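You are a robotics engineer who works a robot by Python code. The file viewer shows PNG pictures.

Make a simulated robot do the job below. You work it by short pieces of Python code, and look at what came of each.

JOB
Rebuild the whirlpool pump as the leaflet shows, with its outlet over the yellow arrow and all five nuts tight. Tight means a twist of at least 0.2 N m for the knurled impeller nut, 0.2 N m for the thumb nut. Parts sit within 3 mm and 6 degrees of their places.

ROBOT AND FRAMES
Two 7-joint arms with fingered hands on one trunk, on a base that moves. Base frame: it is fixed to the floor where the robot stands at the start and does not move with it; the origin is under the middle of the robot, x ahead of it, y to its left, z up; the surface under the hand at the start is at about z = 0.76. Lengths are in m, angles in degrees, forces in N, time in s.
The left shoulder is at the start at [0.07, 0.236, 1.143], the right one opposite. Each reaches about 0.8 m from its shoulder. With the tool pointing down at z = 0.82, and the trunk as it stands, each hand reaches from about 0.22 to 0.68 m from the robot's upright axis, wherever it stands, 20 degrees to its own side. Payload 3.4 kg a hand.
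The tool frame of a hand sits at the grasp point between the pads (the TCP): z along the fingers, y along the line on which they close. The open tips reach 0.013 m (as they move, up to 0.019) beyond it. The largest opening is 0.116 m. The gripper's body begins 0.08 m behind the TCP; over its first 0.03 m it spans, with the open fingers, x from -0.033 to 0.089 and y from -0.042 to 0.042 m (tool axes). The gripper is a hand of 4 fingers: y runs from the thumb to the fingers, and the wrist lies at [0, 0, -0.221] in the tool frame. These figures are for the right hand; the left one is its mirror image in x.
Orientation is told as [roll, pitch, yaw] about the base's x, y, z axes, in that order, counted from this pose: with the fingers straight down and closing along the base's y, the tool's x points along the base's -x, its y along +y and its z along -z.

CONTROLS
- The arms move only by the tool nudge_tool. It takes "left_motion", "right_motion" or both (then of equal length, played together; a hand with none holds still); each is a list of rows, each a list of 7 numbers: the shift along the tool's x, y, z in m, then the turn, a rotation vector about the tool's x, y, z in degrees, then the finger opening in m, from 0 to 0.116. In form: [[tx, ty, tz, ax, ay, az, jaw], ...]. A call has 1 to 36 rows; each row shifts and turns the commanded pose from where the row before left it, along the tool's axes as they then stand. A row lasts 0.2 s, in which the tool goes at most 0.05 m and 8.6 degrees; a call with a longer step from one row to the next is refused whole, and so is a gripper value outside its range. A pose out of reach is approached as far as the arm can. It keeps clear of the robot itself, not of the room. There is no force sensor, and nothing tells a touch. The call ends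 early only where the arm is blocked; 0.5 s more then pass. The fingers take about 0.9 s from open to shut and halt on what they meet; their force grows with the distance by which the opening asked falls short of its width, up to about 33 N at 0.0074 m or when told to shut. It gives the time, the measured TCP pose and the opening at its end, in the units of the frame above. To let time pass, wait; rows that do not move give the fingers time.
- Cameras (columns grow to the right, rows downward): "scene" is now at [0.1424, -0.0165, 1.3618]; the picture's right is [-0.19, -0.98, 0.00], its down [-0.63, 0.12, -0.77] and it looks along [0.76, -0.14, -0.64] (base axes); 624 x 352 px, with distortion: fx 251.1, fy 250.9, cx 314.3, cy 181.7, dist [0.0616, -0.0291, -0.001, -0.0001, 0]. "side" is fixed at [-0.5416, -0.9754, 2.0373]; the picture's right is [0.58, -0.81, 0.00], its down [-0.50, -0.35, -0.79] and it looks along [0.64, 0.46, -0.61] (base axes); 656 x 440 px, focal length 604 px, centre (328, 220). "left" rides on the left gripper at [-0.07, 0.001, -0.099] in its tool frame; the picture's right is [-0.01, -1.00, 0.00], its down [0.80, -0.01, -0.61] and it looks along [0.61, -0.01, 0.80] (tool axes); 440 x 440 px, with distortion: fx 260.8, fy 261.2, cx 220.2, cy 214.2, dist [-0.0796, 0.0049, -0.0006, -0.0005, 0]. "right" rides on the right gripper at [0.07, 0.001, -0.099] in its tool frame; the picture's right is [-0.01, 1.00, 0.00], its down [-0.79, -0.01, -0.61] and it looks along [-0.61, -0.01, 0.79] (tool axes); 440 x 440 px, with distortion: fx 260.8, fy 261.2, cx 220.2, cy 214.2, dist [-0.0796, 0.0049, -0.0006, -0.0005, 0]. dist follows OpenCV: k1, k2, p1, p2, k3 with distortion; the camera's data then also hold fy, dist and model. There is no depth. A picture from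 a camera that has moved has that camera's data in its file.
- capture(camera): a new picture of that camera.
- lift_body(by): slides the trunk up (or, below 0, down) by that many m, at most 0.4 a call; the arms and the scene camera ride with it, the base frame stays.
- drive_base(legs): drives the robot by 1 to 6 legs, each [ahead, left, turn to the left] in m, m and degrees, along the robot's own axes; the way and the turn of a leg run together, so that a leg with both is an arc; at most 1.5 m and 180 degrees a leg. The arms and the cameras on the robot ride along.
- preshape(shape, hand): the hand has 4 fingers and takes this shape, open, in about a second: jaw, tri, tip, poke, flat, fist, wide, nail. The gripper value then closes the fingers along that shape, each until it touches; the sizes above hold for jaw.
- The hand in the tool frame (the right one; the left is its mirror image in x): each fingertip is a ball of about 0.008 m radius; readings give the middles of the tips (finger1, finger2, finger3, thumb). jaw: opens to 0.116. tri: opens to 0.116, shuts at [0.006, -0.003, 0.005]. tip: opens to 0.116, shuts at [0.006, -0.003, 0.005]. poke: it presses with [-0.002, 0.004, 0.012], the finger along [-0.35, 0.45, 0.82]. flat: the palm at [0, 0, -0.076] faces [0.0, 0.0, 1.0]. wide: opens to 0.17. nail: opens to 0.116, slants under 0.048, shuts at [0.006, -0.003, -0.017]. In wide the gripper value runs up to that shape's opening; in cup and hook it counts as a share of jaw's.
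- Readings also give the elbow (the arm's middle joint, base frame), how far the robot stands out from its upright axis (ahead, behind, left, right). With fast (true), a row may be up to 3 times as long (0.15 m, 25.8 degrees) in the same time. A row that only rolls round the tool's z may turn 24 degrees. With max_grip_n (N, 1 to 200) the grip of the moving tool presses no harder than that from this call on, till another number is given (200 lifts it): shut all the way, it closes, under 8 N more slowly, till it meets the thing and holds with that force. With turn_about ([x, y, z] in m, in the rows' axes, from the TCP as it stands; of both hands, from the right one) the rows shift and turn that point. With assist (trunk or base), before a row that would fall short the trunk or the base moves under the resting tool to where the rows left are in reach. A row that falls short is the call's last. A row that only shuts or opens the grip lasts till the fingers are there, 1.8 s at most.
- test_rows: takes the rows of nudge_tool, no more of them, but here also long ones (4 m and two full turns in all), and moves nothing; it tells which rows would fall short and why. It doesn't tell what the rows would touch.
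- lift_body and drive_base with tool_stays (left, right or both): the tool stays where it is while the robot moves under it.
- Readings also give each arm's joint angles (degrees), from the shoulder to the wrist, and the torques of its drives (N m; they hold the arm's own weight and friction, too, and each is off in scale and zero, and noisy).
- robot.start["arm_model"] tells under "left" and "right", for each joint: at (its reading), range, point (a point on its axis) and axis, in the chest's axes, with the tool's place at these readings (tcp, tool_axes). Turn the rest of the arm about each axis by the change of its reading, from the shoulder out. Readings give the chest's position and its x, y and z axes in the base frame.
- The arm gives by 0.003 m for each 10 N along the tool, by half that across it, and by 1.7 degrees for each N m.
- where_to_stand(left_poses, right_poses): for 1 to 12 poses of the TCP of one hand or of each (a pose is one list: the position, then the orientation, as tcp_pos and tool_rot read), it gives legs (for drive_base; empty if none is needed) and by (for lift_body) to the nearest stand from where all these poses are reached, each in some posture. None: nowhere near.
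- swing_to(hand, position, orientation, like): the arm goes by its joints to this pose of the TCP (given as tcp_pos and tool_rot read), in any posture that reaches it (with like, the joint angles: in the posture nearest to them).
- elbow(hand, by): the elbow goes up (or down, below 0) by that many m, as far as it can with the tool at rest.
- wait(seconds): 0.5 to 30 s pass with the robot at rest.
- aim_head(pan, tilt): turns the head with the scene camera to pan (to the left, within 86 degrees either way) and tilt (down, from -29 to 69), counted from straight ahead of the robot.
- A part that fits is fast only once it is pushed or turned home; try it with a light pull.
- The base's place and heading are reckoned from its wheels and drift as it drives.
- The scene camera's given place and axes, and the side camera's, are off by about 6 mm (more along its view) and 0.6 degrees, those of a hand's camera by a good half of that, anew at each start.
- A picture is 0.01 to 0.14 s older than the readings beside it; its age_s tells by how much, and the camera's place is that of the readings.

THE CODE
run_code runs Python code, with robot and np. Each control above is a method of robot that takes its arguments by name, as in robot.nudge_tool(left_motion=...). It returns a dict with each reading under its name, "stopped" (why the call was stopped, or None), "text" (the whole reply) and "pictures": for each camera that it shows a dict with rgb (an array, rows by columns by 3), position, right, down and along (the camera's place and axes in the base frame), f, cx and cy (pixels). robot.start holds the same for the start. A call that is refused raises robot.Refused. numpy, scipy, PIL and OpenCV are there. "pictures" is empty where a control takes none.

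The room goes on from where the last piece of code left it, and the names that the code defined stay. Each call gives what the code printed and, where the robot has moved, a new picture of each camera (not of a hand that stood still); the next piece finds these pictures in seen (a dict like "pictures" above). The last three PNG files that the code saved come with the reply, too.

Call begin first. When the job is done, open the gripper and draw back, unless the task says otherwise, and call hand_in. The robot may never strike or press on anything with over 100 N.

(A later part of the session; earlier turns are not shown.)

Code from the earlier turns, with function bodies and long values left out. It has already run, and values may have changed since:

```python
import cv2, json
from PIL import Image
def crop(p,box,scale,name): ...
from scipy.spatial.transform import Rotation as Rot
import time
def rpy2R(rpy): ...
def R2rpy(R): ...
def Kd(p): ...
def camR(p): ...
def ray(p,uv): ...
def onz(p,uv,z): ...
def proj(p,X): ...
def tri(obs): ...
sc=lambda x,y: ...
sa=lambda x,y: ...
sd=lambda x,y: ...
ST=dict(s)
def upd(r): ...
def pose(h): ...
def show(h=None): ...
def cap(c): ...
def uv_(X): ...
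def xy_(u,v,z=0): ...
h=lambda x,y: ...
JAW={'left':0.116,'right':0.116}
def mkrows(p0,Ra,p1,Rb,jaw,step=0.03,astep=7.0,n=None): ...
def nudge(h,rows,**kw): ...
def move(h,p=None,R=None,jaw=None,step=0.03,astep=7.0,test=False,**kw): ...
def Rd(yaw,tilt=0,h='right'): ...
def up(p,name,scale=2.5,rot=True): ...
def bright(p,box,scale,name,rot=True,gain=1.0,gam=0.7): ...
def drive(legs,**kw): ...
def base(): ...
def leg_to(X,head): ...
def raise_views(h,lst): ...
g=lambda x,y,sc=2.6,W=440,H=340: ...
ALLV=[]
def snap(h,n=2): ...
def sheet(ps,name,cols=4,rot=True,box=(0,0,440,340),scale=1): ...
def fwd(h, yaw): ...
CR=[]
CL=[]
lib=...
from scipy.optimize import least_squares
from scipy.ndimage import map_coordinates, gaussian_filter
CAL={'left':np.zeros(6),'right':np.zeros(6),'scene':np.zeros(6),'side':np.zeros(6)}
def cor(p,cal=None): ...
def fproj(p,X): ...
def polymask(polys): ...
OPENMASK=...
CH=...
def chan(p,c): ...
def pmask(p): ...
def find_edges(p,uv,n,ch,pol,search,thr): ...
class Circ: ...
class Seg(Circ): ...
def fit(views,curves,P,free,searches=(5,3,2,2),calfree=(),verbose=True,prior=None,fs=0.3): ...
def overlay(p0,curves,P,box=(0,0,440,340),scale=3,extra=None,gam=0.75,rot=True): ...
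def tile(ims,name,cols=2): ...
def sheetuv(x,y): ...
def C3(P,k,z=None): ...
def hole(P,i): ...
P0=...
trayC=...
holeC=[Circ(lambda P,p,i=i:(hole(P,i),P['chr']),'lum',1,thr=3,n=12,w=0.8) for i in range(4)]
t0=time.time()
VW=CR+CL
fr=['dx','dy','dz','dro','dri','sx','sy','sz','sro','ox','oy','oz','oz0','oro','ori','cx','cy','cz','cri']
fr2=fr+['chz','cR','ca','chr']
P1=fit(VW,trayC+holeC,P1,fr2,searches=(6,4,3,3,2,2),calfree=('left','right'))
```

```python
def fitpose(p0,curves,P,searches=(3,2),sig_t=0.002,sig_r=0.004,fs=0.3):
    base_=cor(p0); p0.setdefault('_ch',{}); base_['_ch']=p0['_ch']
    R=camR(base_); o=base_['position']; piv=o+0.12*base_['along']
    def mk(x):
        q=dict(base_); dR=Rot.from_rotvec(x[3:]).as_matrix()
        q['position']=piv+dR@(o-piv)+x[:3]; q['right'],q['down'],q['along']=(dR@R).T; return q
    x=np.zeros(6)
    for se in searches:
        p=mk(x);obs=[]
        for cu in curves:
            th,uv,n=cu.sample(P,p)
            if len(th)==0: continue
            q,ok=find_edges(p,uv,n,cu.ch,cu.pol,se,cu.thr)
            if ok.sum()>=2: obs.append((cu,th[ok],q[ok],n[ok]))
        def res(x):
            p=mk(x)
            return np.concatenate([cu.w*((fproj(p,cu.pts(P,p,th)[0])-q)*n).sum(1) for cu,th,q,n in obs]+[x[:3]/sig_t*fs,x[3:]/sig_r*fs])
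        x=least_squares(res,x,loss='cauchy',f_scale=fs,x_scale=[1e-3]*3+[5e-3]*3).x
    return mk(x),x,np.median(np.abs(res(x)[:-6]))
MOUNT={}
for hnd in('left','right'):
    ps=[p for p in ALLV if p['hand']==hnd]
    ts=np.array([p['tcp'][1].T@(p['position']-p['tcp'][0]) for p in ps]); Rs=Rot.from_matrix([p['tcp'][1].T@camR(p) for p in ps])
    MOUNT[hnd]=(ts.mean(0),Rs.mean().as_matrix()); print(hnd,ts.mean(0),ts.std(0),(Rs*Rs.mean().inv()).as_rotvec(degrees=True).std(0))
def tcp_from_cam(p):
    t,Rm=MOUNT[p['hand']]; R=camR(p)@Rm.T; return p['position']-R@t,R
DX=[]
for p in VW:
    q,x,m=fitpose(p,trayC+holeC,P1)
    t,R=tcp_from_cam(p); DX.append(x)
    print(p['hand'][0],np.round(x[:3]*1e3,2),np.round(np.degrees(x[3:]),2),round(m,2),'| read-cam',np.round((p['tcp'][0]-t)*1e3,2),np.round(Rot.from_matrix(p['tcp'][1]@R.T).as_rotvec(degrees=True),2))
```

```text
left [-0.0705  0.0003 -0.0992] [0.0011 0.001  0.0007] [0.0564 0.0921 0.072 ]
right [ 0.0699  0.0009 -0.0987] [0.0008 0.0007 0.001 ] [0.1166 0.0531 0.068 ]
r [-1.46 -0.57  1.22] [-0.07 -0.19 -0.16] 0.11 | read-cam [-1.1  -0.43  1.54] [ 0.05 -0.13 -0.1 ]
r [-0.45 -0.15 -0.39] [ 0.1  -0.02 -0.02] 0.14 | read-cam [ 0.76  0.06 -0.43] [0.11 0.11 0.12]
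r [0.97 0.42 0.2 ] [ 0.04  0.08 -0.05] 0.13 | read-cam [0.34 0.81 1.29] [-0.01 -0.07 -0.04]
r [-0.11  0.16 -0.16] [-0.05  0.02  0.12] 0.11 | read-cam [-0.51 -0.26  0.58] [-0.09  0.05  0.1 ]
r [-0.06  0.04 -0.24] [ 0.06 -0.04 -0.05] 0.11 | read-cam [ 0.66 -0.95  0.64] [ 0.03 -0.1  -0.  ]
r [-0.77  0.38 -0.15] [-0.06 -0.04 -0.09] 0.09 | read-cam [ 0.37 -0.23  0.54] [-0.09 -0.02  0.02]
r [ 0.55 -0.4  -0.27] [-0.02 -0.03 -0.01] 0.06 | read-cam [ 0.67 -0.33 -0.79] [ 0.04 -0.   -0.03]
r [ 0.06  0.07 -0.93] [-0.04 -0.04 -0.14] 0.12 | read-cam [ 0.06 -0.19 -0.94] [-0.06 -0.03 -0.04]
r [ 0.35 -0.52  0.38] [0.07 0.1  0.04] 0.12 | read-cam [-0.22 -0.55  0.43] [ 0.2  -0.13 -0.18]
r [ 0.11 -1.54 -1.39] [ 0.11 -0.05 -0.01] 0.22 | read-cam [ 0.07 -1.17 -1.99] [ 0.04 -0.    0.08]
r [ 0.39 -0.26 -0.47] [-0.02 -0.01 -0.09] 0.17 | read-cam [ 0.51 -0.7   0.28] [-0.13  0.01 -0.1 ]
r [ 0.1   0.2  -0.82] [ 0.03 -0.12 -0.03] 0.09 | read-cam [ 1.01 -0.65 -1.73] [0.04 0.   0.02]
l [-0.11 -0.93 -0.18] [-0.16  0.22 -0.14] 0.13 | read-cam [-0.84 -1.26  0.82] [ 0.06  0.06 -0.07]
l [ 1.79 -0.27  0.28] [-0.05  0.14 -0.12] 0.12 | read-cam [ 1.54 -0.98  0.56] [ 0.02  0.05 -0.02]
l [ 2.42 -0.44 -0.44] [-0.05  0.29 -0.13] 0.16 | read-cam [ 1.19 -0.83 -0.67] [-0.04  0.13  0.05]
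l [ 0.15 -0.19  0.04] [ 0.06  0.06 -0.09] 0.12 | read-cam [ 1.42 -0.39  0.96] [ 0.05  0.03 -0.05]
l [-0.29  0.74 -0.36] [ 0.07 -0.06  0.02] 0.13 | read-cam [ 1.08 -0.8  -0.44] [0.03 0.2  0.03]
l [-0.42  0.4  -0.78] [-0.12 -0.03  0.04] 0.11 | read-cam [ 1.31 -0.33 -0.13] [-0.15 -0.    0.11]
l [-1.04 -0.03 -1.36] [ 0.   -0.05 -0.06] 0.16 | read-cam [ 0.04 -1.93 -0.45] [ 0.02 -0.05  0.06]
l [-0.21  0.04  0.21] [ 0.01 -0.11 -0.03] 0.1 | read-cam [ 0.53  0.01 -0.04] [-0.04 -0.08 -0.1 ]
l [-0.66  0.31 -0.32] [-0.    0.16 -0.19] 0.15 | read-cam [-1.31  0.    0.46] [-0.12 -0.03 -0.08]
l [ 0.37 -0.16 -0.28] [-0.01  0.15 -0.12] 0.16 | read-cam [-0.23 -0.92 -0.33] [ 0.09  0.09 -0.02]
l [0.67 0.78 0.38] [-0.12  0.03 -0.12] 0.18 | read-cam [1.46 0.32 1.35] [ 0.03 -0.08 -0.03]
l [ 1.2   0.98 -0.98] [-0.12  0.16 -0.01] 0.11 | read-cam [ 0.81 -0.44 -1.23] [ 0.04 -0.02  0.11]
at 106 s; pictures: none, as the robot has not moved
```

```python
def avgpose(p):
    if p.get('avg'): return p
    t1,R1=tcp_from_cam(p); t2,R2=p['tcp']
    t=(t1+t2)/2; R=Rot.from_matrix([R1,R2]).mean().as_matrix()
    p['raw']=(np.array(p['position']),camR(p),t2,R2); p['tcp']=(t,R); tm,Rm=MOUNT[p['hand']]
    p['position']=t+R@tm; p['right'],p['down'],p['along']=(R@Rm).T; p['avg']=True
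    return p
for p in ALLV: avgpose(p)
_snap0=snap
def snap(h,n=2):
    p=_snap0(h,n)
    return avgpose(p) if h in MOUNT else p
allC=trayC+holeC
P2=dict(P1)
for it in range(3):
    FV=[fitpose(p,allC,P2,sig_t=0.001,sig_r=0.002)[0] for p in VW]
    P2=fit(FV,allC,P2,fr2,searches=(2,2),verbose=(it==2))
    def res(x):
        out=[]; c0=np.array([0.55,-0.27,0.8]); Rg=Rot.from_rotvec(x[15:18]).as_matrix()
        for p,f in zip(VW,FV):
            q=cor(p,x[:6] if p['hand']=='left' else x[6:12])
            fp=c0+(1+x[18])*Rg@(f['position']-c0)+x[12:15]; fR=Rg@camR(f)
            out+=[(q['position']-fp)/0.00045,Rot.from_matrix(camR(q)@fR.T).as_rotvec()/0.001]
        return np.concatenate(out)
    sol=least_squares(res,np.r_[CAL['left'],CAL['right'],np.zeros(7)]); x=sol.x
    print('rms',np.sqrt(np.mean(sol.fun**2)),'glob',x[12:]); CAL['left']=x[:6];CAL['right']=x[6:12]
    for k in 'dsoc':
        X=np.array([0.55,-0.27,0.8])+(1+x[18])*(C3(P2,k)-[0.55,-0.27,0.8])+x[12:15]; dz=X[2]-P2[k+'z']; P2[k+'x'],P2[k+'y'],P2[k+'z']=X
        if k=='o':P2['oz0']+=dz
        if k=='c':P2['chz']+=dz
    for k in ['dro','dri','sro','oro','ori','cri','cR']: P2[k]*=1+x[18]
print(CAL['left'],CAL['right']); print('sd',np.sqrt(np.diag(np.linalg.inv(sol.jac.T@sol.jac)))*1e3)
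r=sol.fun.reshape(-1,6); print(np.round(r[:,:3]*0.45,2).T)
def cam_in_tool(h):
    t,Rm=MOUNT[h]; c=CAL[h]; return t+Rm@c[:3],Rm@Rot.from_rotvec(c[3:]).as_matrix()
print(cam_in_tool('left'),cam_in_tool('right'))
print({k:round(float(v),4) for k,v in P2.items()})
```

```text
rms 0.9961824453101166 glob [ 0.     -0.0003  0.0011  0.0004 -0.0002  0.0004 -0.0027]
rms 0.9401619546016058 glob [ 0.      0.     -0.      0.0001 -0.0002  0.0004  0.0001]
n 5925 med 0.126 per view [0.09, 0.13, 0.14, 0.1, 0.13, 0.09, 0.07, 0.11, 0.14, 0.2, 0.16, 0.1, 0.11, 0.11, 0.13, 0.12, 0.12, 0.11, 0.16, 0.11, 0.14, 0.14, 0.17, 0.11]
{'dx': 0.6395, 'dy': -0.2061, 'dz': 0.7981, 'dro': 0.0558, 'dri': 0.0425, 'sx': 0.3868, 'sy': -0.2336, 'sz': 0.7762, 'sro': 0.0149, 'ox': 0.4794, 'oy': -0.1409, 'oz': 0.7787, 'oz0': 0.775, 'oro': 0.0658, 'ori': 0.0576, 'cx': 0.5627, 'cy': -0.3784, 'cz': 0.8463, 'cri': 0.0187, 'chz': 0.8092, 'cR': 0.0771, 'ca': 2.4722, 'chr': 0.0034}
rms 0.9239020853339174 glob [ 0.      0.     -0.      0.     -0.0002  0.0003  0.0002]
[-0.0023  0.0025 -0.0077 -0.003  -0.0068  0.003 ] [ 0.0029  0.0043 -0.0047 -0.0082 -0.0045 -0.0009]
sd [0.1571 0.3786 0.5696 0.2927 0.558  0.6342 0.1588 0.38   0.5648 0.2911 0.5639 0.6254 0.1106 0.1127 0.5172 0.2069 0.2047 0.749  1.2461]
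[[ 0.56  0.79 -0.81 -0.12  0.44  0.74 -0.49 -0.18 -0.49  0.03 -0.6   0.42  0.18 -0.35 -1.65  0.4   0.27  0.18  0.58 -0.12  0.03  0.07  0.33 -0.2 ]
 [ 0.12  0.03 -0.05 -0.31 -0.05 -0.04  0.47  0.24  0.01  0.53 -0.35 -0.63  1.11  0.22 -0.09 -0.16 -1.12  0.07  0.12  0.19 -0.26  0.13  0.25 -0.43]
 [-0.56 -0.01  0.19  0.24  0.25  0.23 -0.32  0.15 -0.51  0.16  0.22 -0.09  0.11 -0.3  -0.23  0.12 -0.29  0.42  0.77 -0.63  0.23 -0.09  0.06 -0.16]]
(array([-0.0731,  0.0026, -0.1069]), array([[-0.0027,  0.7928,  0.6095],
       [-1.    , -0.0042,  0.001 ],
       [ 0.0034, -0.6095,  0.7928]])) (array([ 0.0693,  0.0039, -0.1051]), array([[-0.0113, -0.7893, -0.6139],
       [ 0.9999, -0.0066, -0.0099],
       [ 0.0037, -0.6139,  0.7893]]))
{'dx': 0.6395, 'dy': -0.206, 'dz': 0.7981, 'dro': 0.0558, 'dri': 0.0426, 'sx': 0.3867, 'sy': -0.2336, 'sz': 0.7762, 'sro': 0.0149, 'sri': 0.006, 'ox': 0.4794, 'oy': -0.1409, 'oz': 0.7786, 'oz0': 0.7749, 'oro': 0.0658, 'ori': 0.0576, 'cx': 0.5627, 'cy': -0.3784, 'cz': 0.8463, 'cri': 0.0187, 'cro': 0.021, 'cR': 0.0771, 'ca': 2.4722, 'chz': 0.8092, 'chr': 0.0034, 'cbr': 0.008, 'ctz': 0.808, 'ctr': 0.058}
at 106 s; pictures: none, as the robot has not moved
```

```python
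def tipcurves(p,r=0.008):
    t,R=p['tcp']; out=[]
    for tp in p['tips']:
        c=t+R@tp
        def fn(P,v,c=c):
            d=c-v['position']; d/=np.linalg.norm(d); a=np.cross(d,[0.3,0.5,0.1]); a/=np.linalg.norm(a)
            return c,r,np.array([a,np.cross(d,a),d]).T
        out.append(Circ(fn,n=40))
    return out
FV=[fitpose(p,allC,P2,sig_t=0.001,sig_r=0.002)[0] for p in VW]
P2.update(dz0=0.765,sz0=0.765,cz0=0.765,ctz=0.812,ctr=0.066,cro=0.024,cbr=0.009)
more=[Circ(lambda P,p:(C3(P,'d','dz0'),P['dro']),'green',1,'near',thr=2,mar=0.8),
      Circ(lambda P,p:(C3(P,'s','sz0'),P['sro']),'blue',-1,'near',thr=3,n=36,mar=0.8),
      Circ(lambda P,p:(C3(P,'s'),P['sri']),'blue',1,'near',thr=6,n=24),
      Circ(lambda P,p:(C3(P,'c','ctz'),P['ctr']),'green',1,'far',thr=4),
      Circ(lambda P,p:(C3(P,'c','cz0'),P['ctr']),'green',1,'near',thr=2,mar=0.8),
      Circ(lambda P,p:(C3(P,'c'),P['cro']),'lum',0,None,thr=2)]
P2=fit(FV,more,P2,['dz0','sz0','sri','ctz','ctr','cz0','cro'],searches=(6,4,3,2))
tile([overlay(VW[2],tipcurves(VW[2]),P2,scale=2),overlay(VW[14],tipcurves(VW[14]),P2,scale=2),overlay(FV[9],more,P2,scale=2),overlay(FV[8],more,P2,scale=2)],'a.png')
tile([overlay(FV[2],[],P2,box=(315,30,440,150),scale=6),overlay(FV[9],[],P2,box=(305,0,440,120),scale=6),overlay(FV[8],[],P2,box=(0,110,110,190),scale=7),overlay(FV[21],[],P2,box=(20,30,110,110),scale=8)],'b.png')
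```

```text
n 2326 med 0.286 per view [0.36, 0.24, 0.41, 0.22, 0.47, 0.27, 0.42, 0.28, 0.32, 0.21, 0.49, 0.28, 0.14, 0.34, 0.47, 0.13, 0.1, 0.1, 0.08, 0.36, 0.15, 0.31, 0.38, 0.19]
{'dz0': 0.7659, 'sz0': 0.7669, 'sri': 0.0064, 'ctz': 0.807, 'ctr': 0.0639, 'cz0': 0.7662, 'cro': 0.0243}
at 106 s; pictures: a.png, b.png
```

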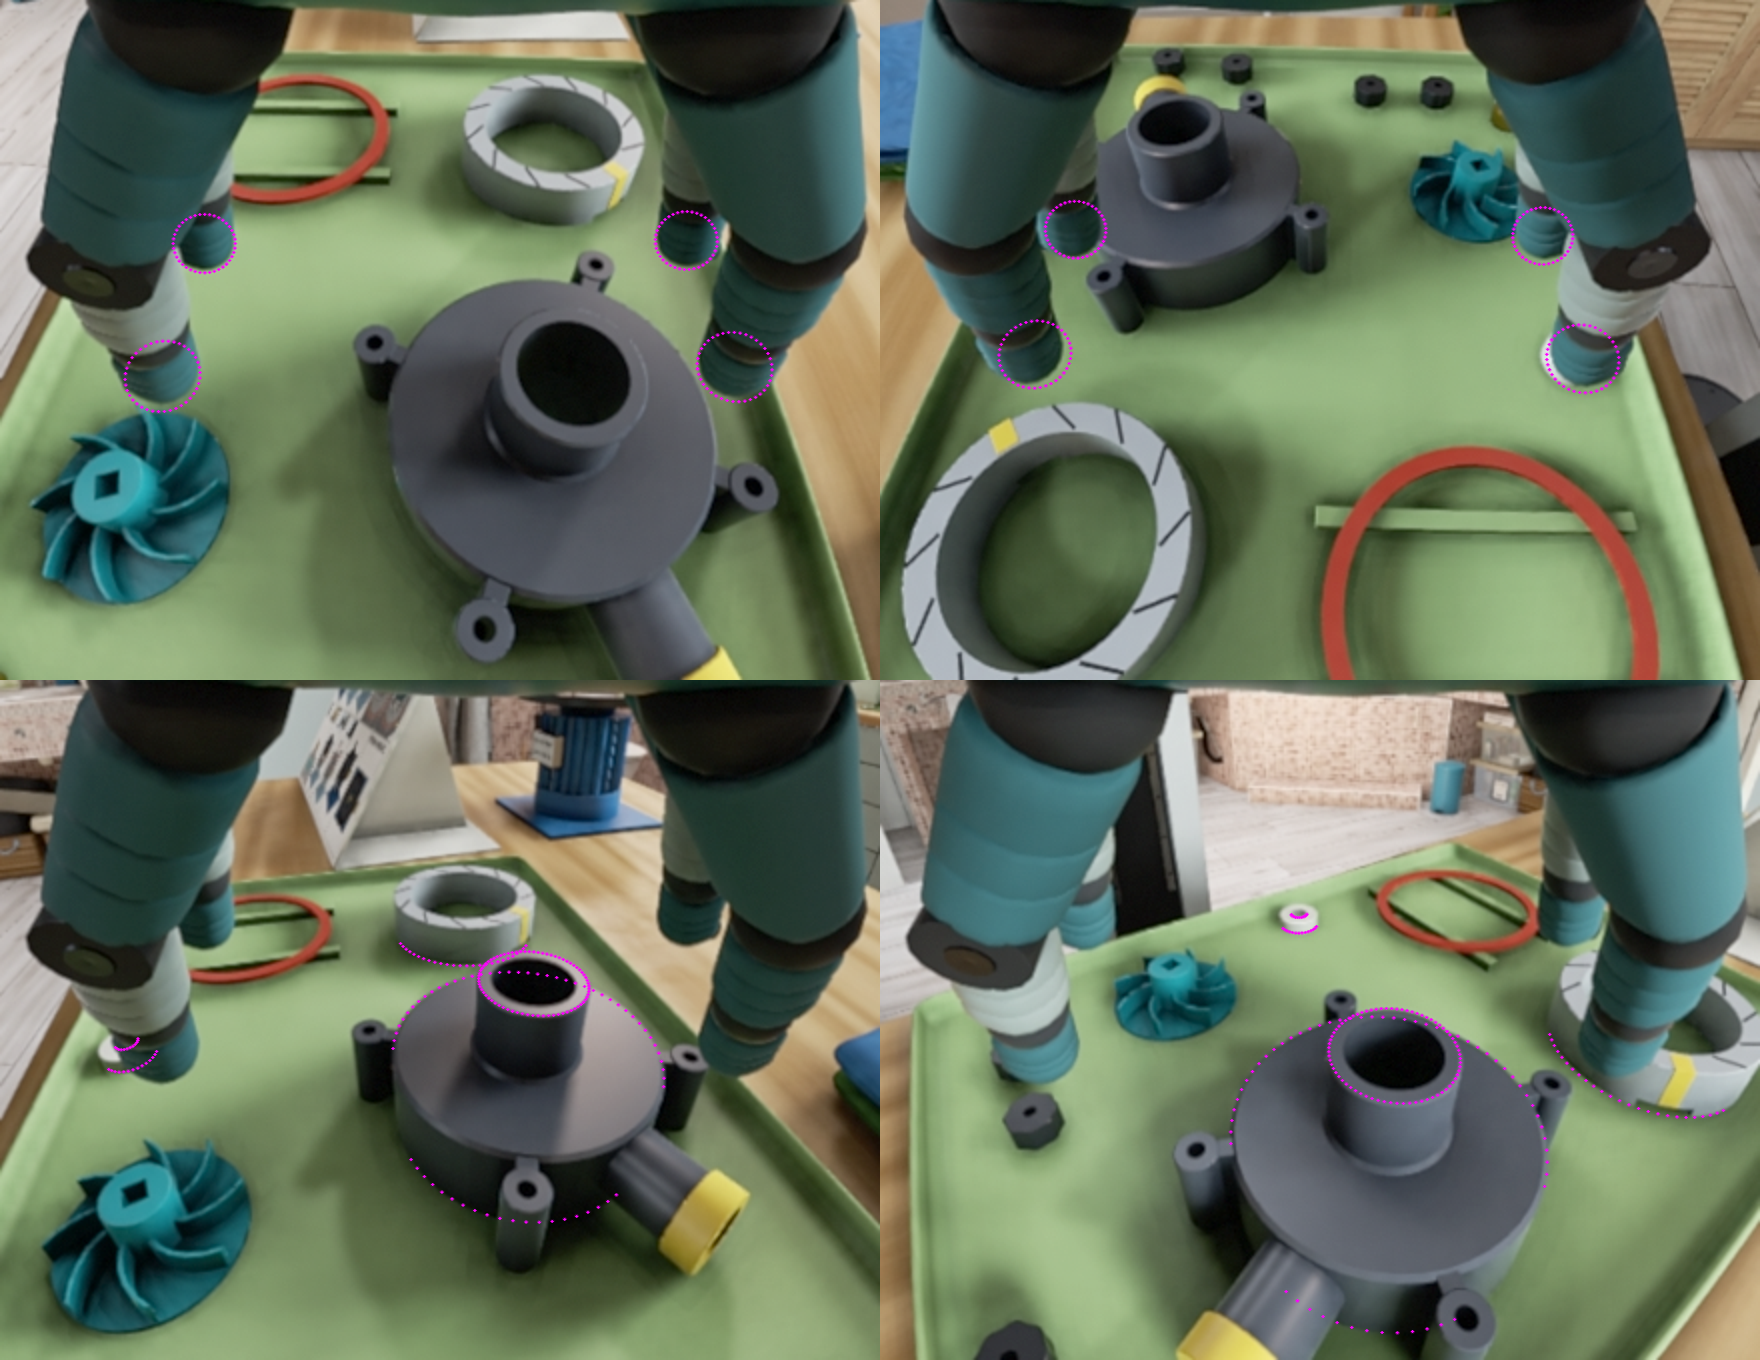

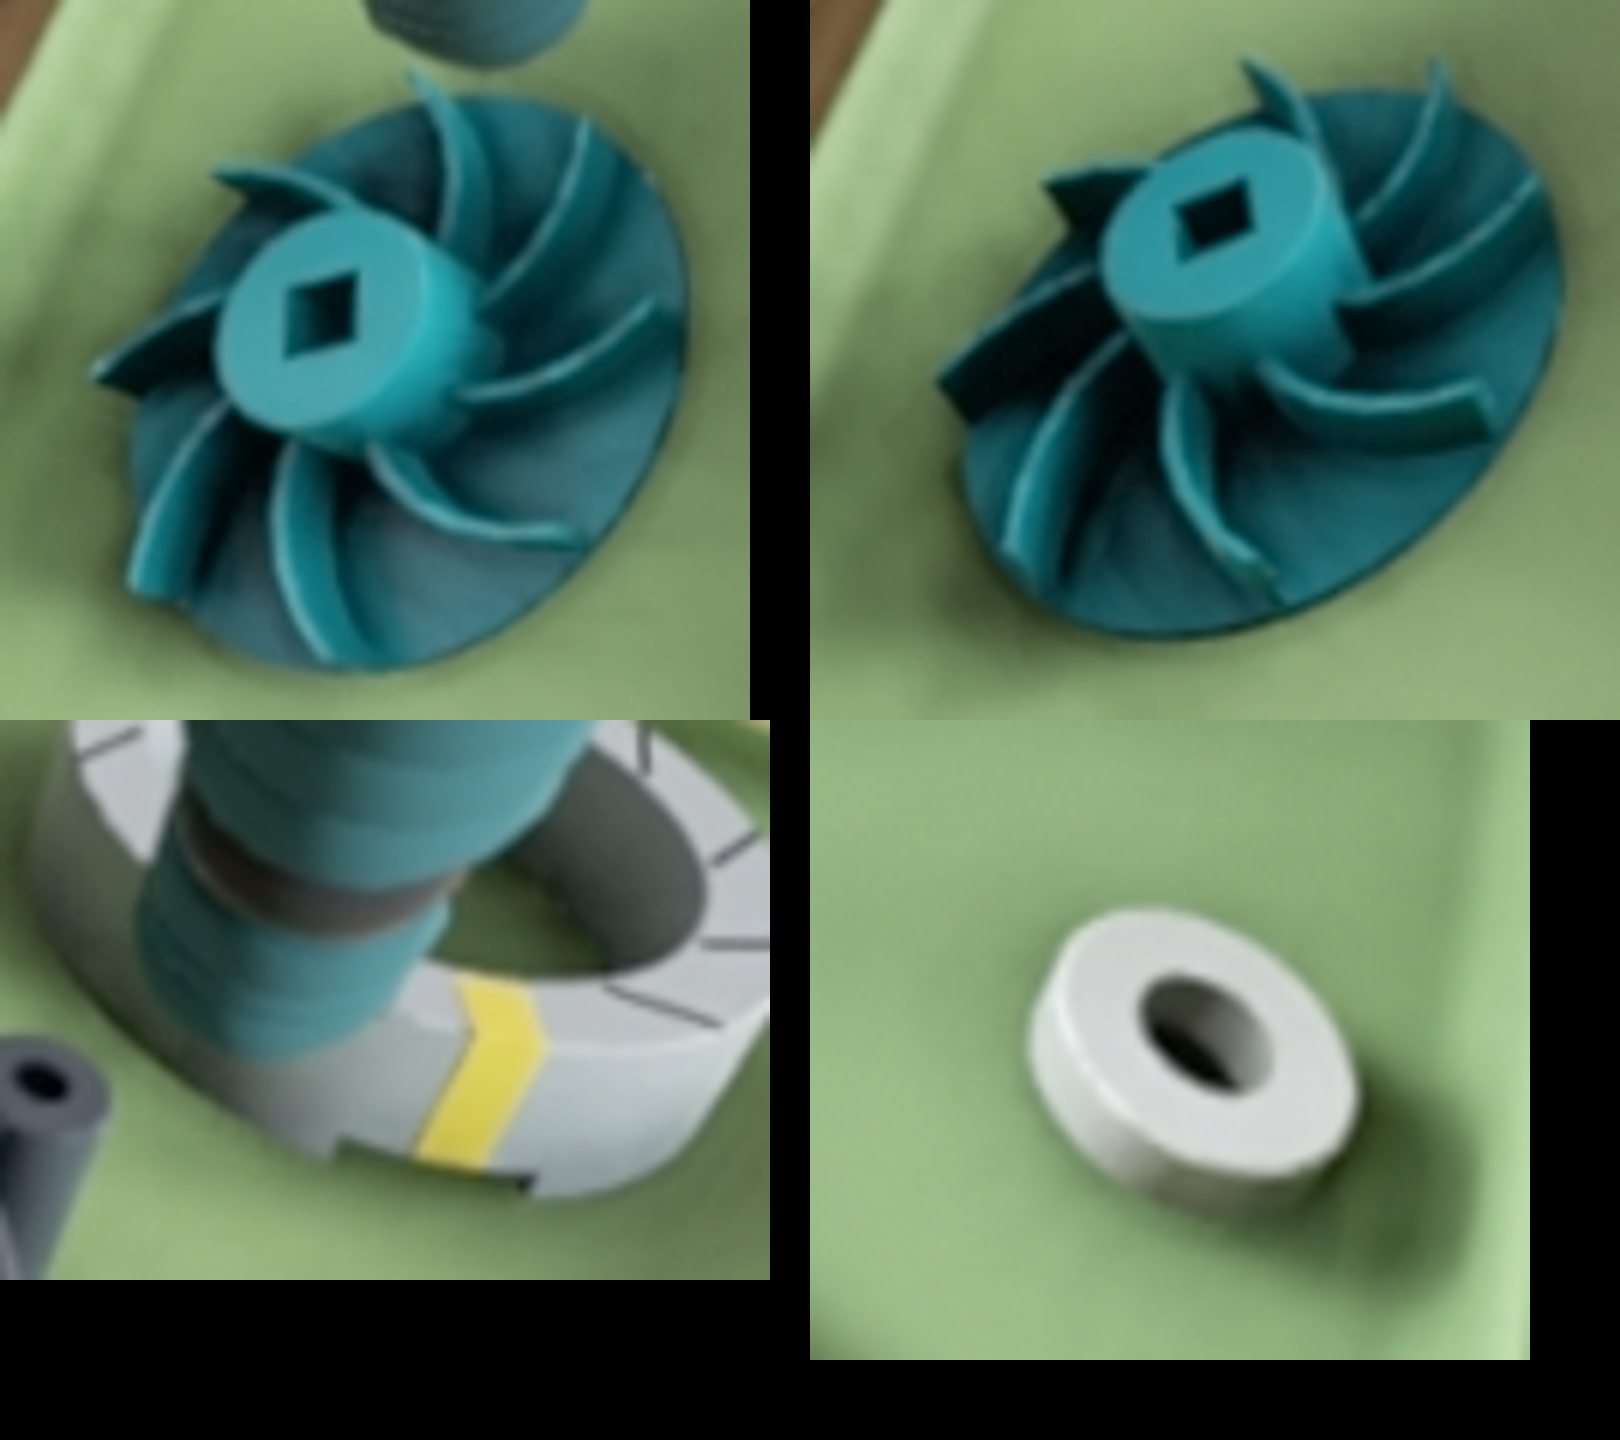

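```python
def grip(h,jaw,**kw):
    JAW[h]=jaw; return nudge(h,[[0,0,0,0,0,0,jaw]],**kw)
def shape(h,sh):
    r=upd(robot.preshape(shape=sh,hand=h)); JAW[h]=0.17 if sh=='wide' else 0.116; return r
move('left',xy_(0.48,0.0,1.0),Rd(165,0,'left'))
FT={}
ims=[]
for sh,ops in [('wide',[0.17,0.15,0.135,0.125,0.11]),('tri',[0.116,0.06,0.045,0.03,0.02]),('tip',[0.06,0.045,0.03,0.02]),('nail',[0.06,0.045,0.03,0.02]),('jaw',[0.09,0.06,0.03,0.015])]:
    shape('right',sh)
    for o in ops:
        try: grip('right',o)
        except robot.Refused as e: print(sh,o,e); continue
        FT[sh,o]=np.array(ST['right_fingertips']); print(sh,o,ST['right_opening'],ST['right_fingertips'])
        if o in(0.135,0.03): ims.append(snap('right',1))
grip('right',0.116)
sheet(ims,'a.png',cols=3,box=(0,0,440,440),scale=1.2)
```

```text
wide 0.17 0.1699 [[0.0192, 0.0949, -0.0142], [-0.0188, 0.0935, -0.0137], [-0.0193, -0.0945, -0.0142], [0.0197, -0.0949, -0.0136]]
wide 0.15 0.1492 [[0.0194, 0.0834, -0.0061], [-0.0191, 0.083, -0.0065], [-0.0181, -0.0826, -0.0052], [0.0193, -0.0831, -0.0061]]
wide 0.135 0.1348 [[0.019, 0.0733, 0.0006], [-0.0189, 0.0728, 0.0016], [-0.0192, -0.0736, -0.0001], [0.0193, -0.074, -0.0001]]
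wide 0.125 0.1252 [[0.0189, 0.07, 0.004], [-0.0194, 0.0694, 0.0034], [-0.0193, -0.07, 0.0031], [0.018, -0.07, 0.0016]]
wide 0.11 0.1095 [[0.0186, 0.0611, 0.0048], [-0.0195, 0.0607, 0.0046], [-0.0194, -0.0608, 0.0045], [0.0186, -0.0623, 0.0052]]
tri 0.116 0.1156 [[0.0192, 0.0659, 0.0049], [-0.0184, 0.0662, 0.0047], [-0.0188, -0.0657, 0.0054], [0.0193, -0.0656, 0.0054]]
tri 0.06 0.0588 [[0.0193, 0.0371, 0.0049], [-0.0193, 0.0369, 0.005], [-0.0187, -0.0371, 0.0049], [0.0196, -0.0381, 0.0049]]
tri 0.045 0.0451 [[0.0193, 0.0299, 0.0038], [-0.0184, 0.0293, 0.0048], [-0.0193, -0.0306, 0.0044], [0.019, -0.0307, 0.0045]]
tri 0.03 0.0306 [[0.0198, 0.0218, 0.0038], [-0.0188, 0.0219, 0.0037], [-0.0189, -0.023, 0.0041], [0.0186, -0.0234, 0.0041]]
tri 0.02 0.0202 [[0.0186, 0.0166, 0.0053], [-0.0191, 0.0171, 0.0055], [-0.0188, -0.0173, 0.0045], [0.0189, -0.0178, 0.005]]
tip 0.06 0.0594 [[0.0184, 0.0369, 0.0053], [-0.0186, 0.037, 0.0043], [-0.0189, -0.0377, 0.0052], [0.0188, -0.0375, 0.0057]]
tip 0.045 0.0432 [[0.0196, 0.0296, 0.0046], [-0.0193, 0.0306, 0.006], [-0.0189, -0.0307, 0.0051], [0.0188, -0.0297, 0.0052]]
tip 0.03 0.0283 [[0.0194, 0.0217, 0.0038], [-0.0185, 0.0214, 0.0052], [-0.0194, -0.0208, 0.0047], [0.0189, -0.0232, 0.005]]
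tip 0.02 0.0206 [[0.0185, 0.0156, 0.0042], [-0.0193, 0.0164, 0.0043], [-0.0189, -0.0163, 0.0038], [0.0193, -0.0166, 0.0042]]
nail 0.06 0.0486 [[0.0192, 0.0197, -0.0084], [-0.0192, 0.0199, -0.0083], [-0.019, -0.0211, -0.0077], [0.0186, -0.0257, -0.0067]]
nail 0.045 0.0461 [[0.0193, 0.027, -0.0137], [-0.0186, 0.0288, -0.0139], [-0.0188, -0.0269, -0.0143], [0.0185, -0.0277, -0.014]]
nail 0.03 0.0292 [[0.0195, 0.023, -0.0181], [-0.0183, 0.0235, -0.0187], [-0.0189, -0.0222, -0.0182], [0.0184, -0.0234, -0.0169]]
nail 0.02 0.0208 [[0.019, 0.0173, -0.0185], [-0.0181, 0.0169, -0.0176], [-0.018, -0.0172, -0.0182], [0.0187, -0.0185, -0.0177]]
jaw 0.09 0.0882 [[0.0191, 0.051, 0.0045], [-0.0192, 0.051, 0.0046], [-0.0184, -0.0508, 0.0051], [0.0186, -0.0527, 0.005]]
jaw 0.06 0.0597 [[0.0191, 0.0377, 0.0046], [-0.0192, 0.0363, 0.0052], [-0.0188, -0.0371, 0.0053], [0.0186, -0.0373, 0.0051]]
jaw 0.03 0.0301 [[0.0185, 0.0223, 0.0042], [-0.0176, 0.0221, 0.0042], [-0.0187, -0.022, 0.0037], [0.0185, -0.0234, 0.0052]]
jaw 0.015 0.0155 [[0.0185, 0.0153, 0.0045], [-0.0188, 0.0145, 0.0043], [-0.0187, -0.014, 0.0044], [0.0194, -0.0149, 0.0037]]
at 141 s; pictures: scene, left, side, a.png
```

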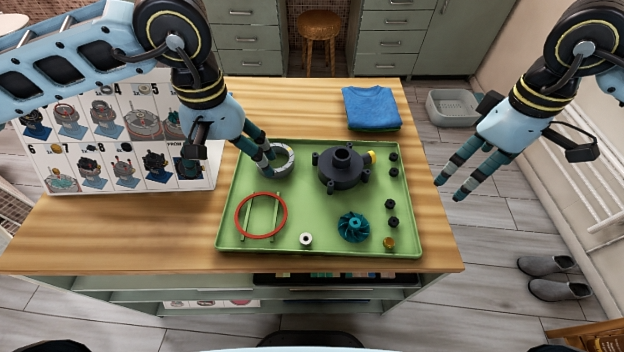

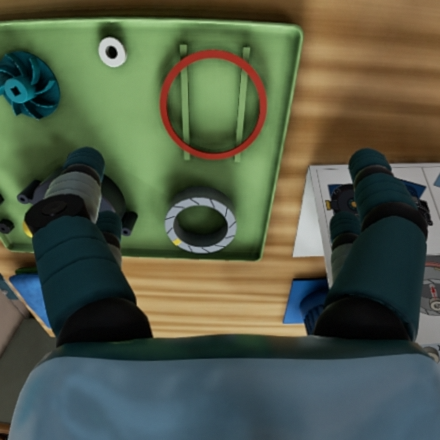

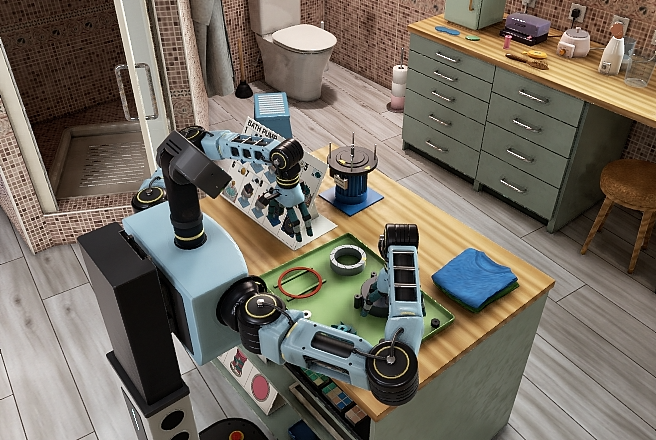

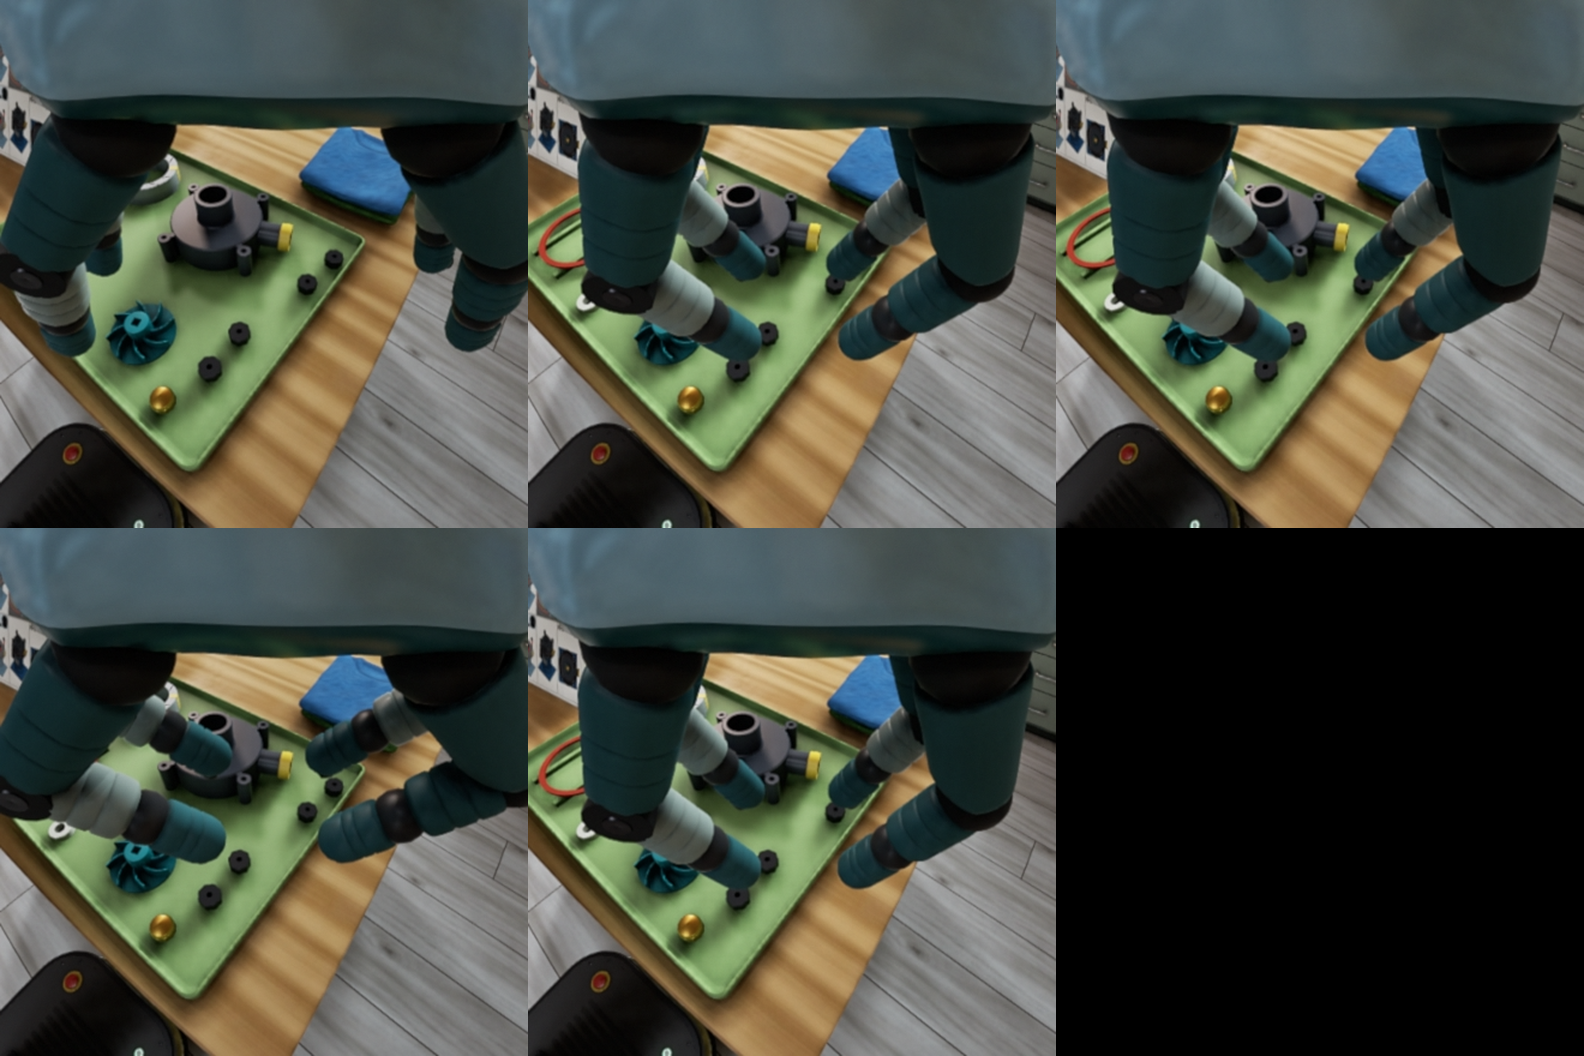

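```python
NV=[]
for (u,v,z),yaw,tilt in [((0.46,-0.335,0.83),-15,0),((0.42,-0.335,0.82),10,20),((0.46,-0.335,0.83),75,0),((0.47,-0.33,0.83),165,0),((0.47,-0.24,0.85),165,0),((0.46,-0.24,0.85),75,0),((0.45,-0.24,0.85),0,0)]:
    move('right',xy_(u,v,z),Rd(yaw,tilt)); NV.append(snap('right',3))
move('right',xy_(0.47,-0.36,0.97),Rd(20))
sheet(NV,'a.png',cols=3,scale=1.4)
```

```text
move err right [-0.0013  0.0033  0.0005] 0.5
move err right [ 0.0032 -0.0024  0.0007] 0.4
at 160 s; pictures: scene, right, side, a.png
```

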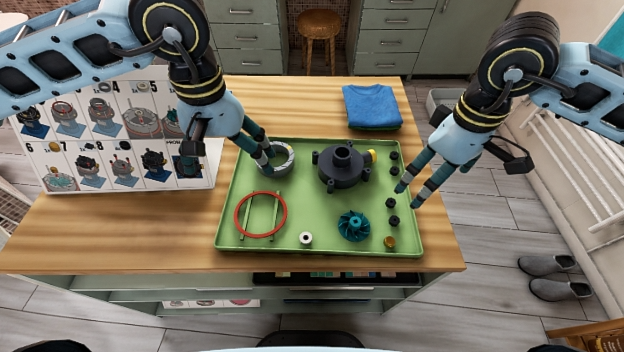

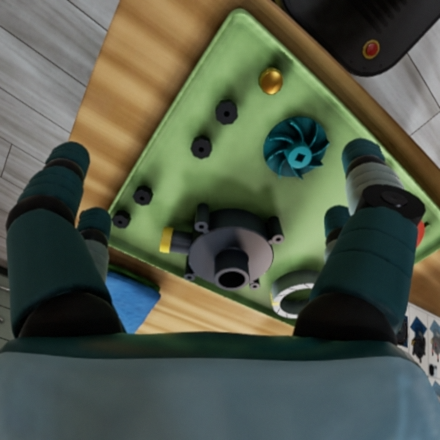

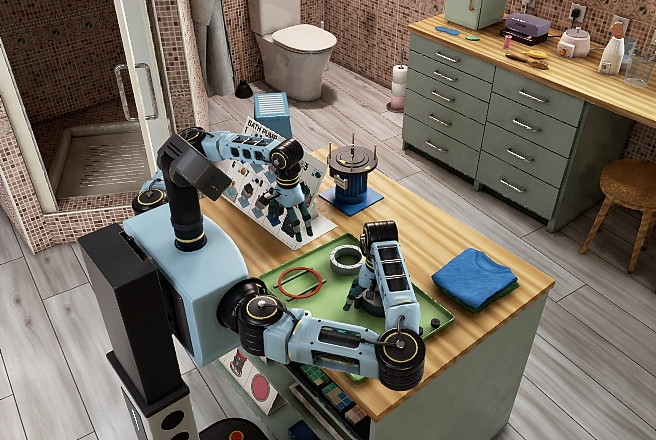

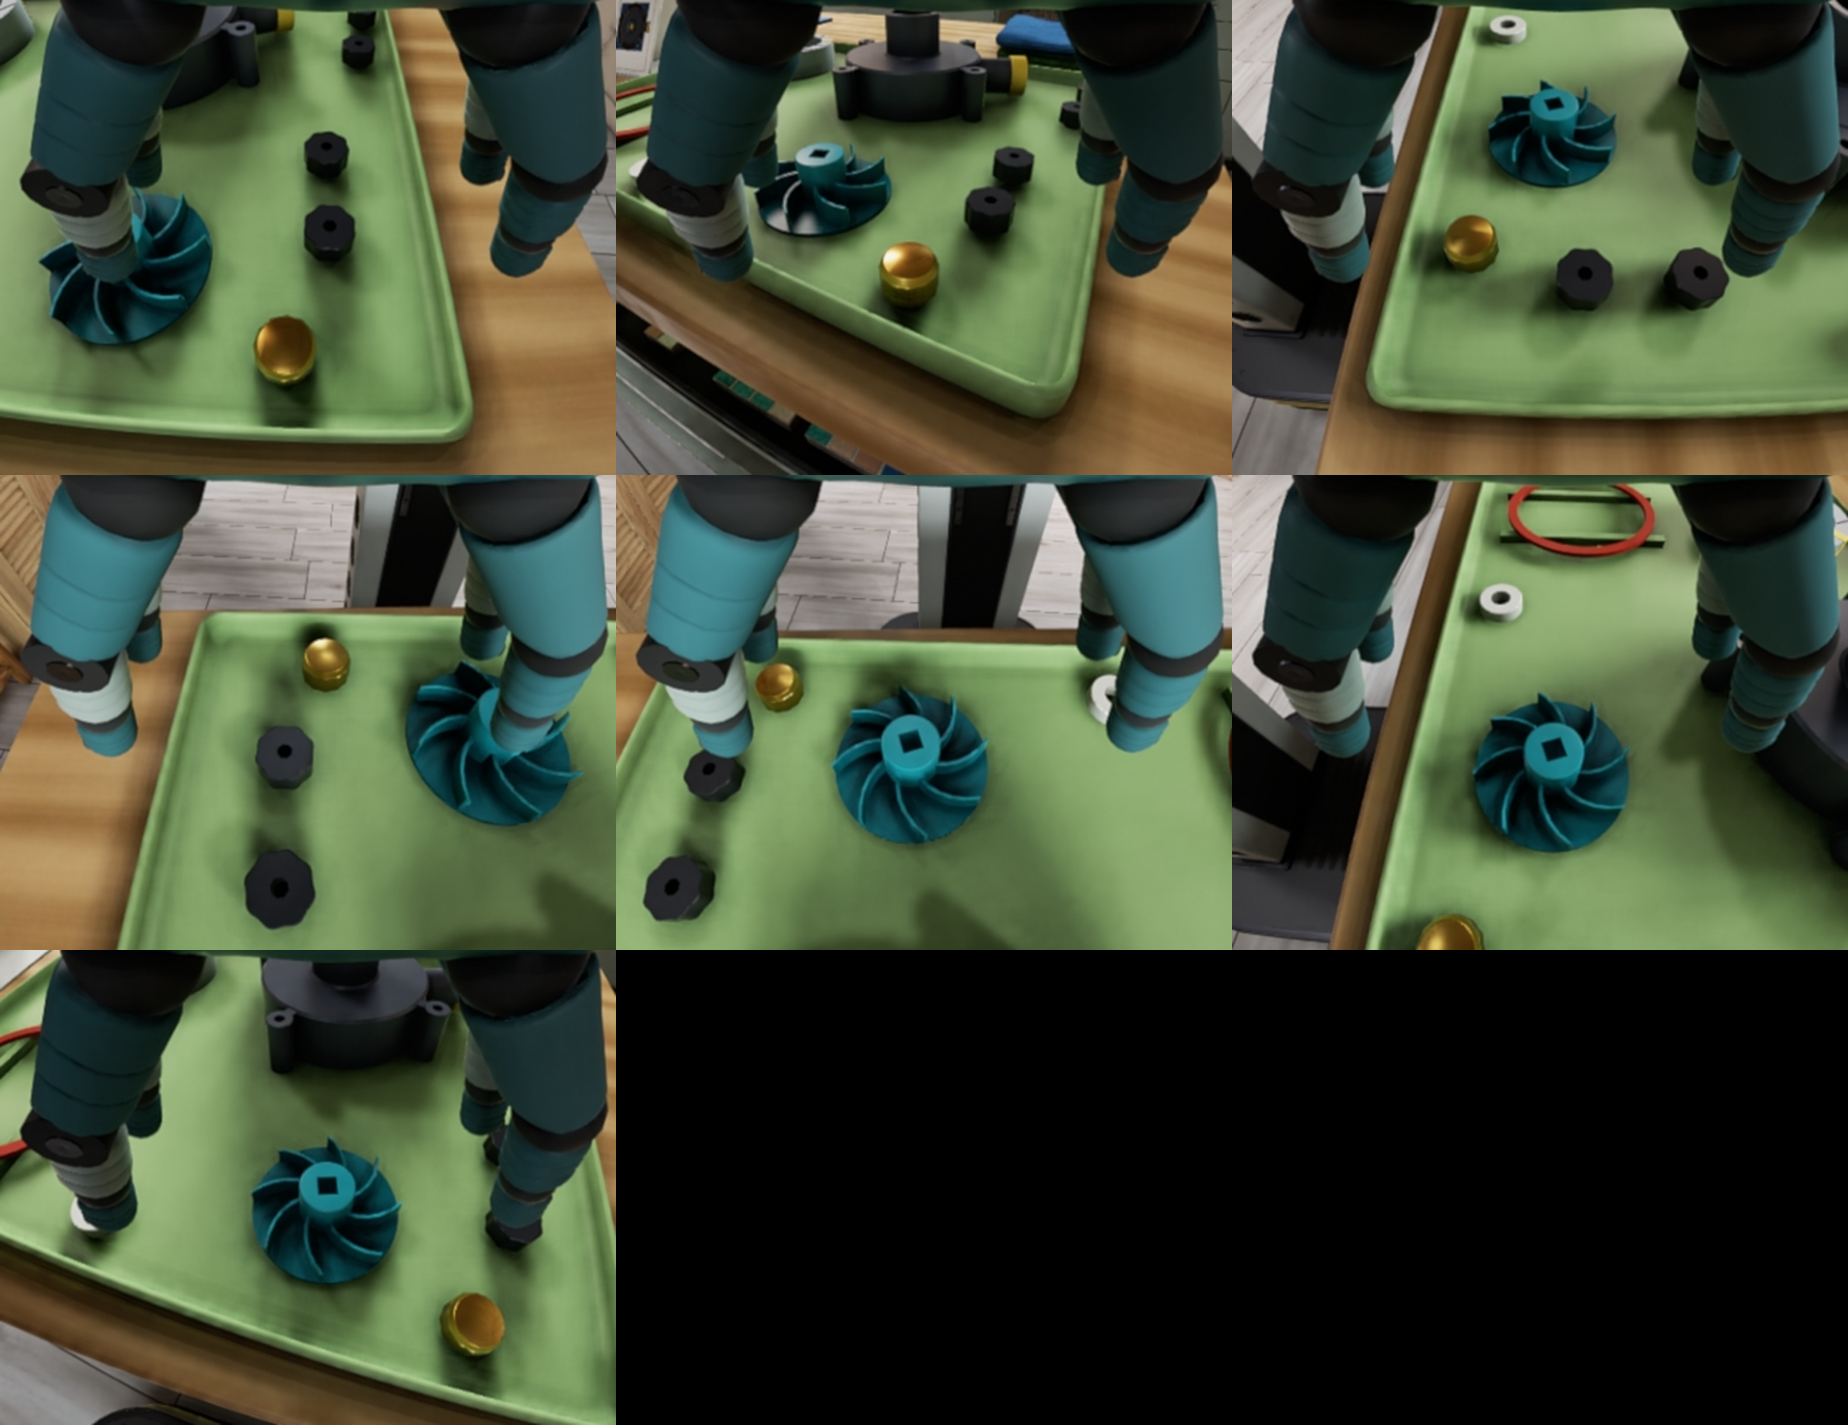

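```python
def su(x,y,sc=1.4): 
    w,hh=int(440*sc),int(340*sc); return (440-(x%w)/sc-.5,340-(y%hh)/sc-.5)
NC=[cor(p) for p in NV]
g0={}
for n,o in dict(n1=[(0,(330,226)),(1,(990,200)),(2,(1585,273)),(3,(284,751))],n2=[(0,(326,146)),(1,(1014,156)),(2,(1701,272)),(3,(279,887))],imp=[(1,(820,153)),(2,(1554,102)),(4,(911,741)),(5,(1554,748)),(6,(328,1185))],br=[(0,(285,346)),(1,(908,258)),(2,(1467,233)),(3,(327,654)),(6,(478,1319))]).items():
    X,e=tri([(NC[i],su(*q)) for i,q in o]); g0[n]=X; print(n,X,uv_(X),e)
def poly(k,n,zk,rk,ch,pol,side,thr,ns=8,w=1.0):
    out=[]
    for i in range(n):
        def fn(P,p,i=i):
            a=P[k+'a']+2*np.pi*i/n; o=np.array([np.cos(a),np.sin(a),0]); t=np.array([-o[1],o[0],0]); c=C3(P,k,zk)+P[rk]*o; L=P[rk]*np.tan(np.pi/n)
            return c-L*t,c+L*t,o
        out.append(Seg(fn,ch,pol,side,thr,n=ns,w=w))
    return out
P3=dict(P2)
for k,n in (('i','imp'),('n1','n1'),('n2','n2'),('b','br')): P3[k+'x'],P3[k+'y'],P3[k+'z']=g0[n]
P3.update(ihr=0.0135,isq=0.0047,ia=0.0,ir=0.039,iz0=0.766,n1a=0,n2a=0,nr=0.012,nhr=0.003,br=0.0125,bz0=0.766,nz0=0.766)
cI=[Circ(lambda P,p:(C3(P,'i'),P['ihr']),'G',-1,'far',thr=4,n=48),Circ(lambda P,p:(C3(P,'i','iz0'),P['ir']),'R',1,'near',thr=5)]+poly('i',4,'iz','isq','G',1,None,4)
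cN=[Circ(lambda P,p,k=k:(C3(P,k),P['nhr']),'lum',1,thr=1.5,n=12) for k in('n1','n2')]
cB=[Circ(lambda P,p:(C3(P,'b'),P['br']),'red',-1,'far',thr=3,n=36),Circ(lambda P,p:(C3(P,'b','bz0'),P['br']),'red',-1,'near',thr=2,n=36)]
P3=fit(NV,cI+cN+cB,P3,['ix','iy','iz','ihr','isq','ia','ir','n1x','n1y','n1z','n2x','n2y','n2z','nhr','br','bz'],searches=(4,3,2,2))
cO=poly('n1',8,'n1z','nr','G',1,'far',4)+poly('n2',8,'n2z','nr','G',1,'far',4)
P3=fit(NV,cO,P3,['nr','n1a','n2a'],searches=(3,3,2,2))
def zoom(p,X,curves,P,half=45,scale=6,**kw):
    c=np.round(fproj(cor(p),np.array([X],float))[0]).astype(int); return overlay(p,curves,P,box=(c[0]-half,c[1]-half,c[0]+half,c[1]+half),scale=scale,**kw)
cc=cI+cN+cB+cO
tile([zoom(NV[5],C3(P3,'i'),cc,P3,70,4),zoom(NV[1],C3(P3,'i'),cc,P3,70,4),zoom(NV[3],C3(P3,'n2'),cc,P3,35,8,gam=0.5),zoom(NV[1],C3(P3,'n1'),cc,P3,35,8,gam=0.5),zoom(NV[1],C3(P3,'b'),cc,P3,35,8),zoom(NV[0],C3(P3,'b'),cc,P3,35,8)],'a.png',3)
```

```text
n1 [ 0.3725 -0.4545  0.7846] [ 0.4774 -0.3426  0.7846] [[-0.1, -0.5], [-0.3, 0.3], [-0.5, -0.4], [-0.8, 0.3]]
n2 [ 0.4216 -0.4684  0.7847] [ 0.5284 -0.3433  0.7847] [[-0.5, -0.9], [0.0, 0.7], [-0.4, -0.4], [-1.0, -0.2]]
imp [ 0.3882 -0.3573  0.7955] [ 0.4674 -0.2447  0.7955] [[0.3, 0.9], [-0.7, -0.3], [-0.6, -0.1], [0.4, -0.7], [-0.0, -0.9]]
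br [ 0.3269 -0.4208  0.7834] [ 0.4247 -0.3218  0.7834] [[0.5, 0.9], [0.1, 0.3], [-1.4, -0.3], [-0.3, 0.3], [-0.7, -2.4]]
n 751 med 0.432 per view [0.52, 0.28, 0.43, 0.24, 0.59, 0.46, 0.63]
{'ix': 0.388, 'iy': -0.3573, 'iz': 0.7942, 'ihr': 0.0138, 'isq': 0.0046, 'ia': 0.0238, 'ir': 0.0399, 'n1x': 0.3727, 'n1y': -0.4546, 'n1z': 0.7841, 'n2x': 0.4216, 'n2y': -0.4689, 'n2z': 0.7843, 'nhr': 0.003, 'br': 0.0119, 'bz': 0.7808}
n 295 med 0.327 per view [0.25, 0.67, 0.64, 0.22, 0.26, 9.0, 0.23]
{'nr': 0.0119, 'n1a': -0.342, 'n2a': -0.095}
at 160 s; pictures: a.png
```

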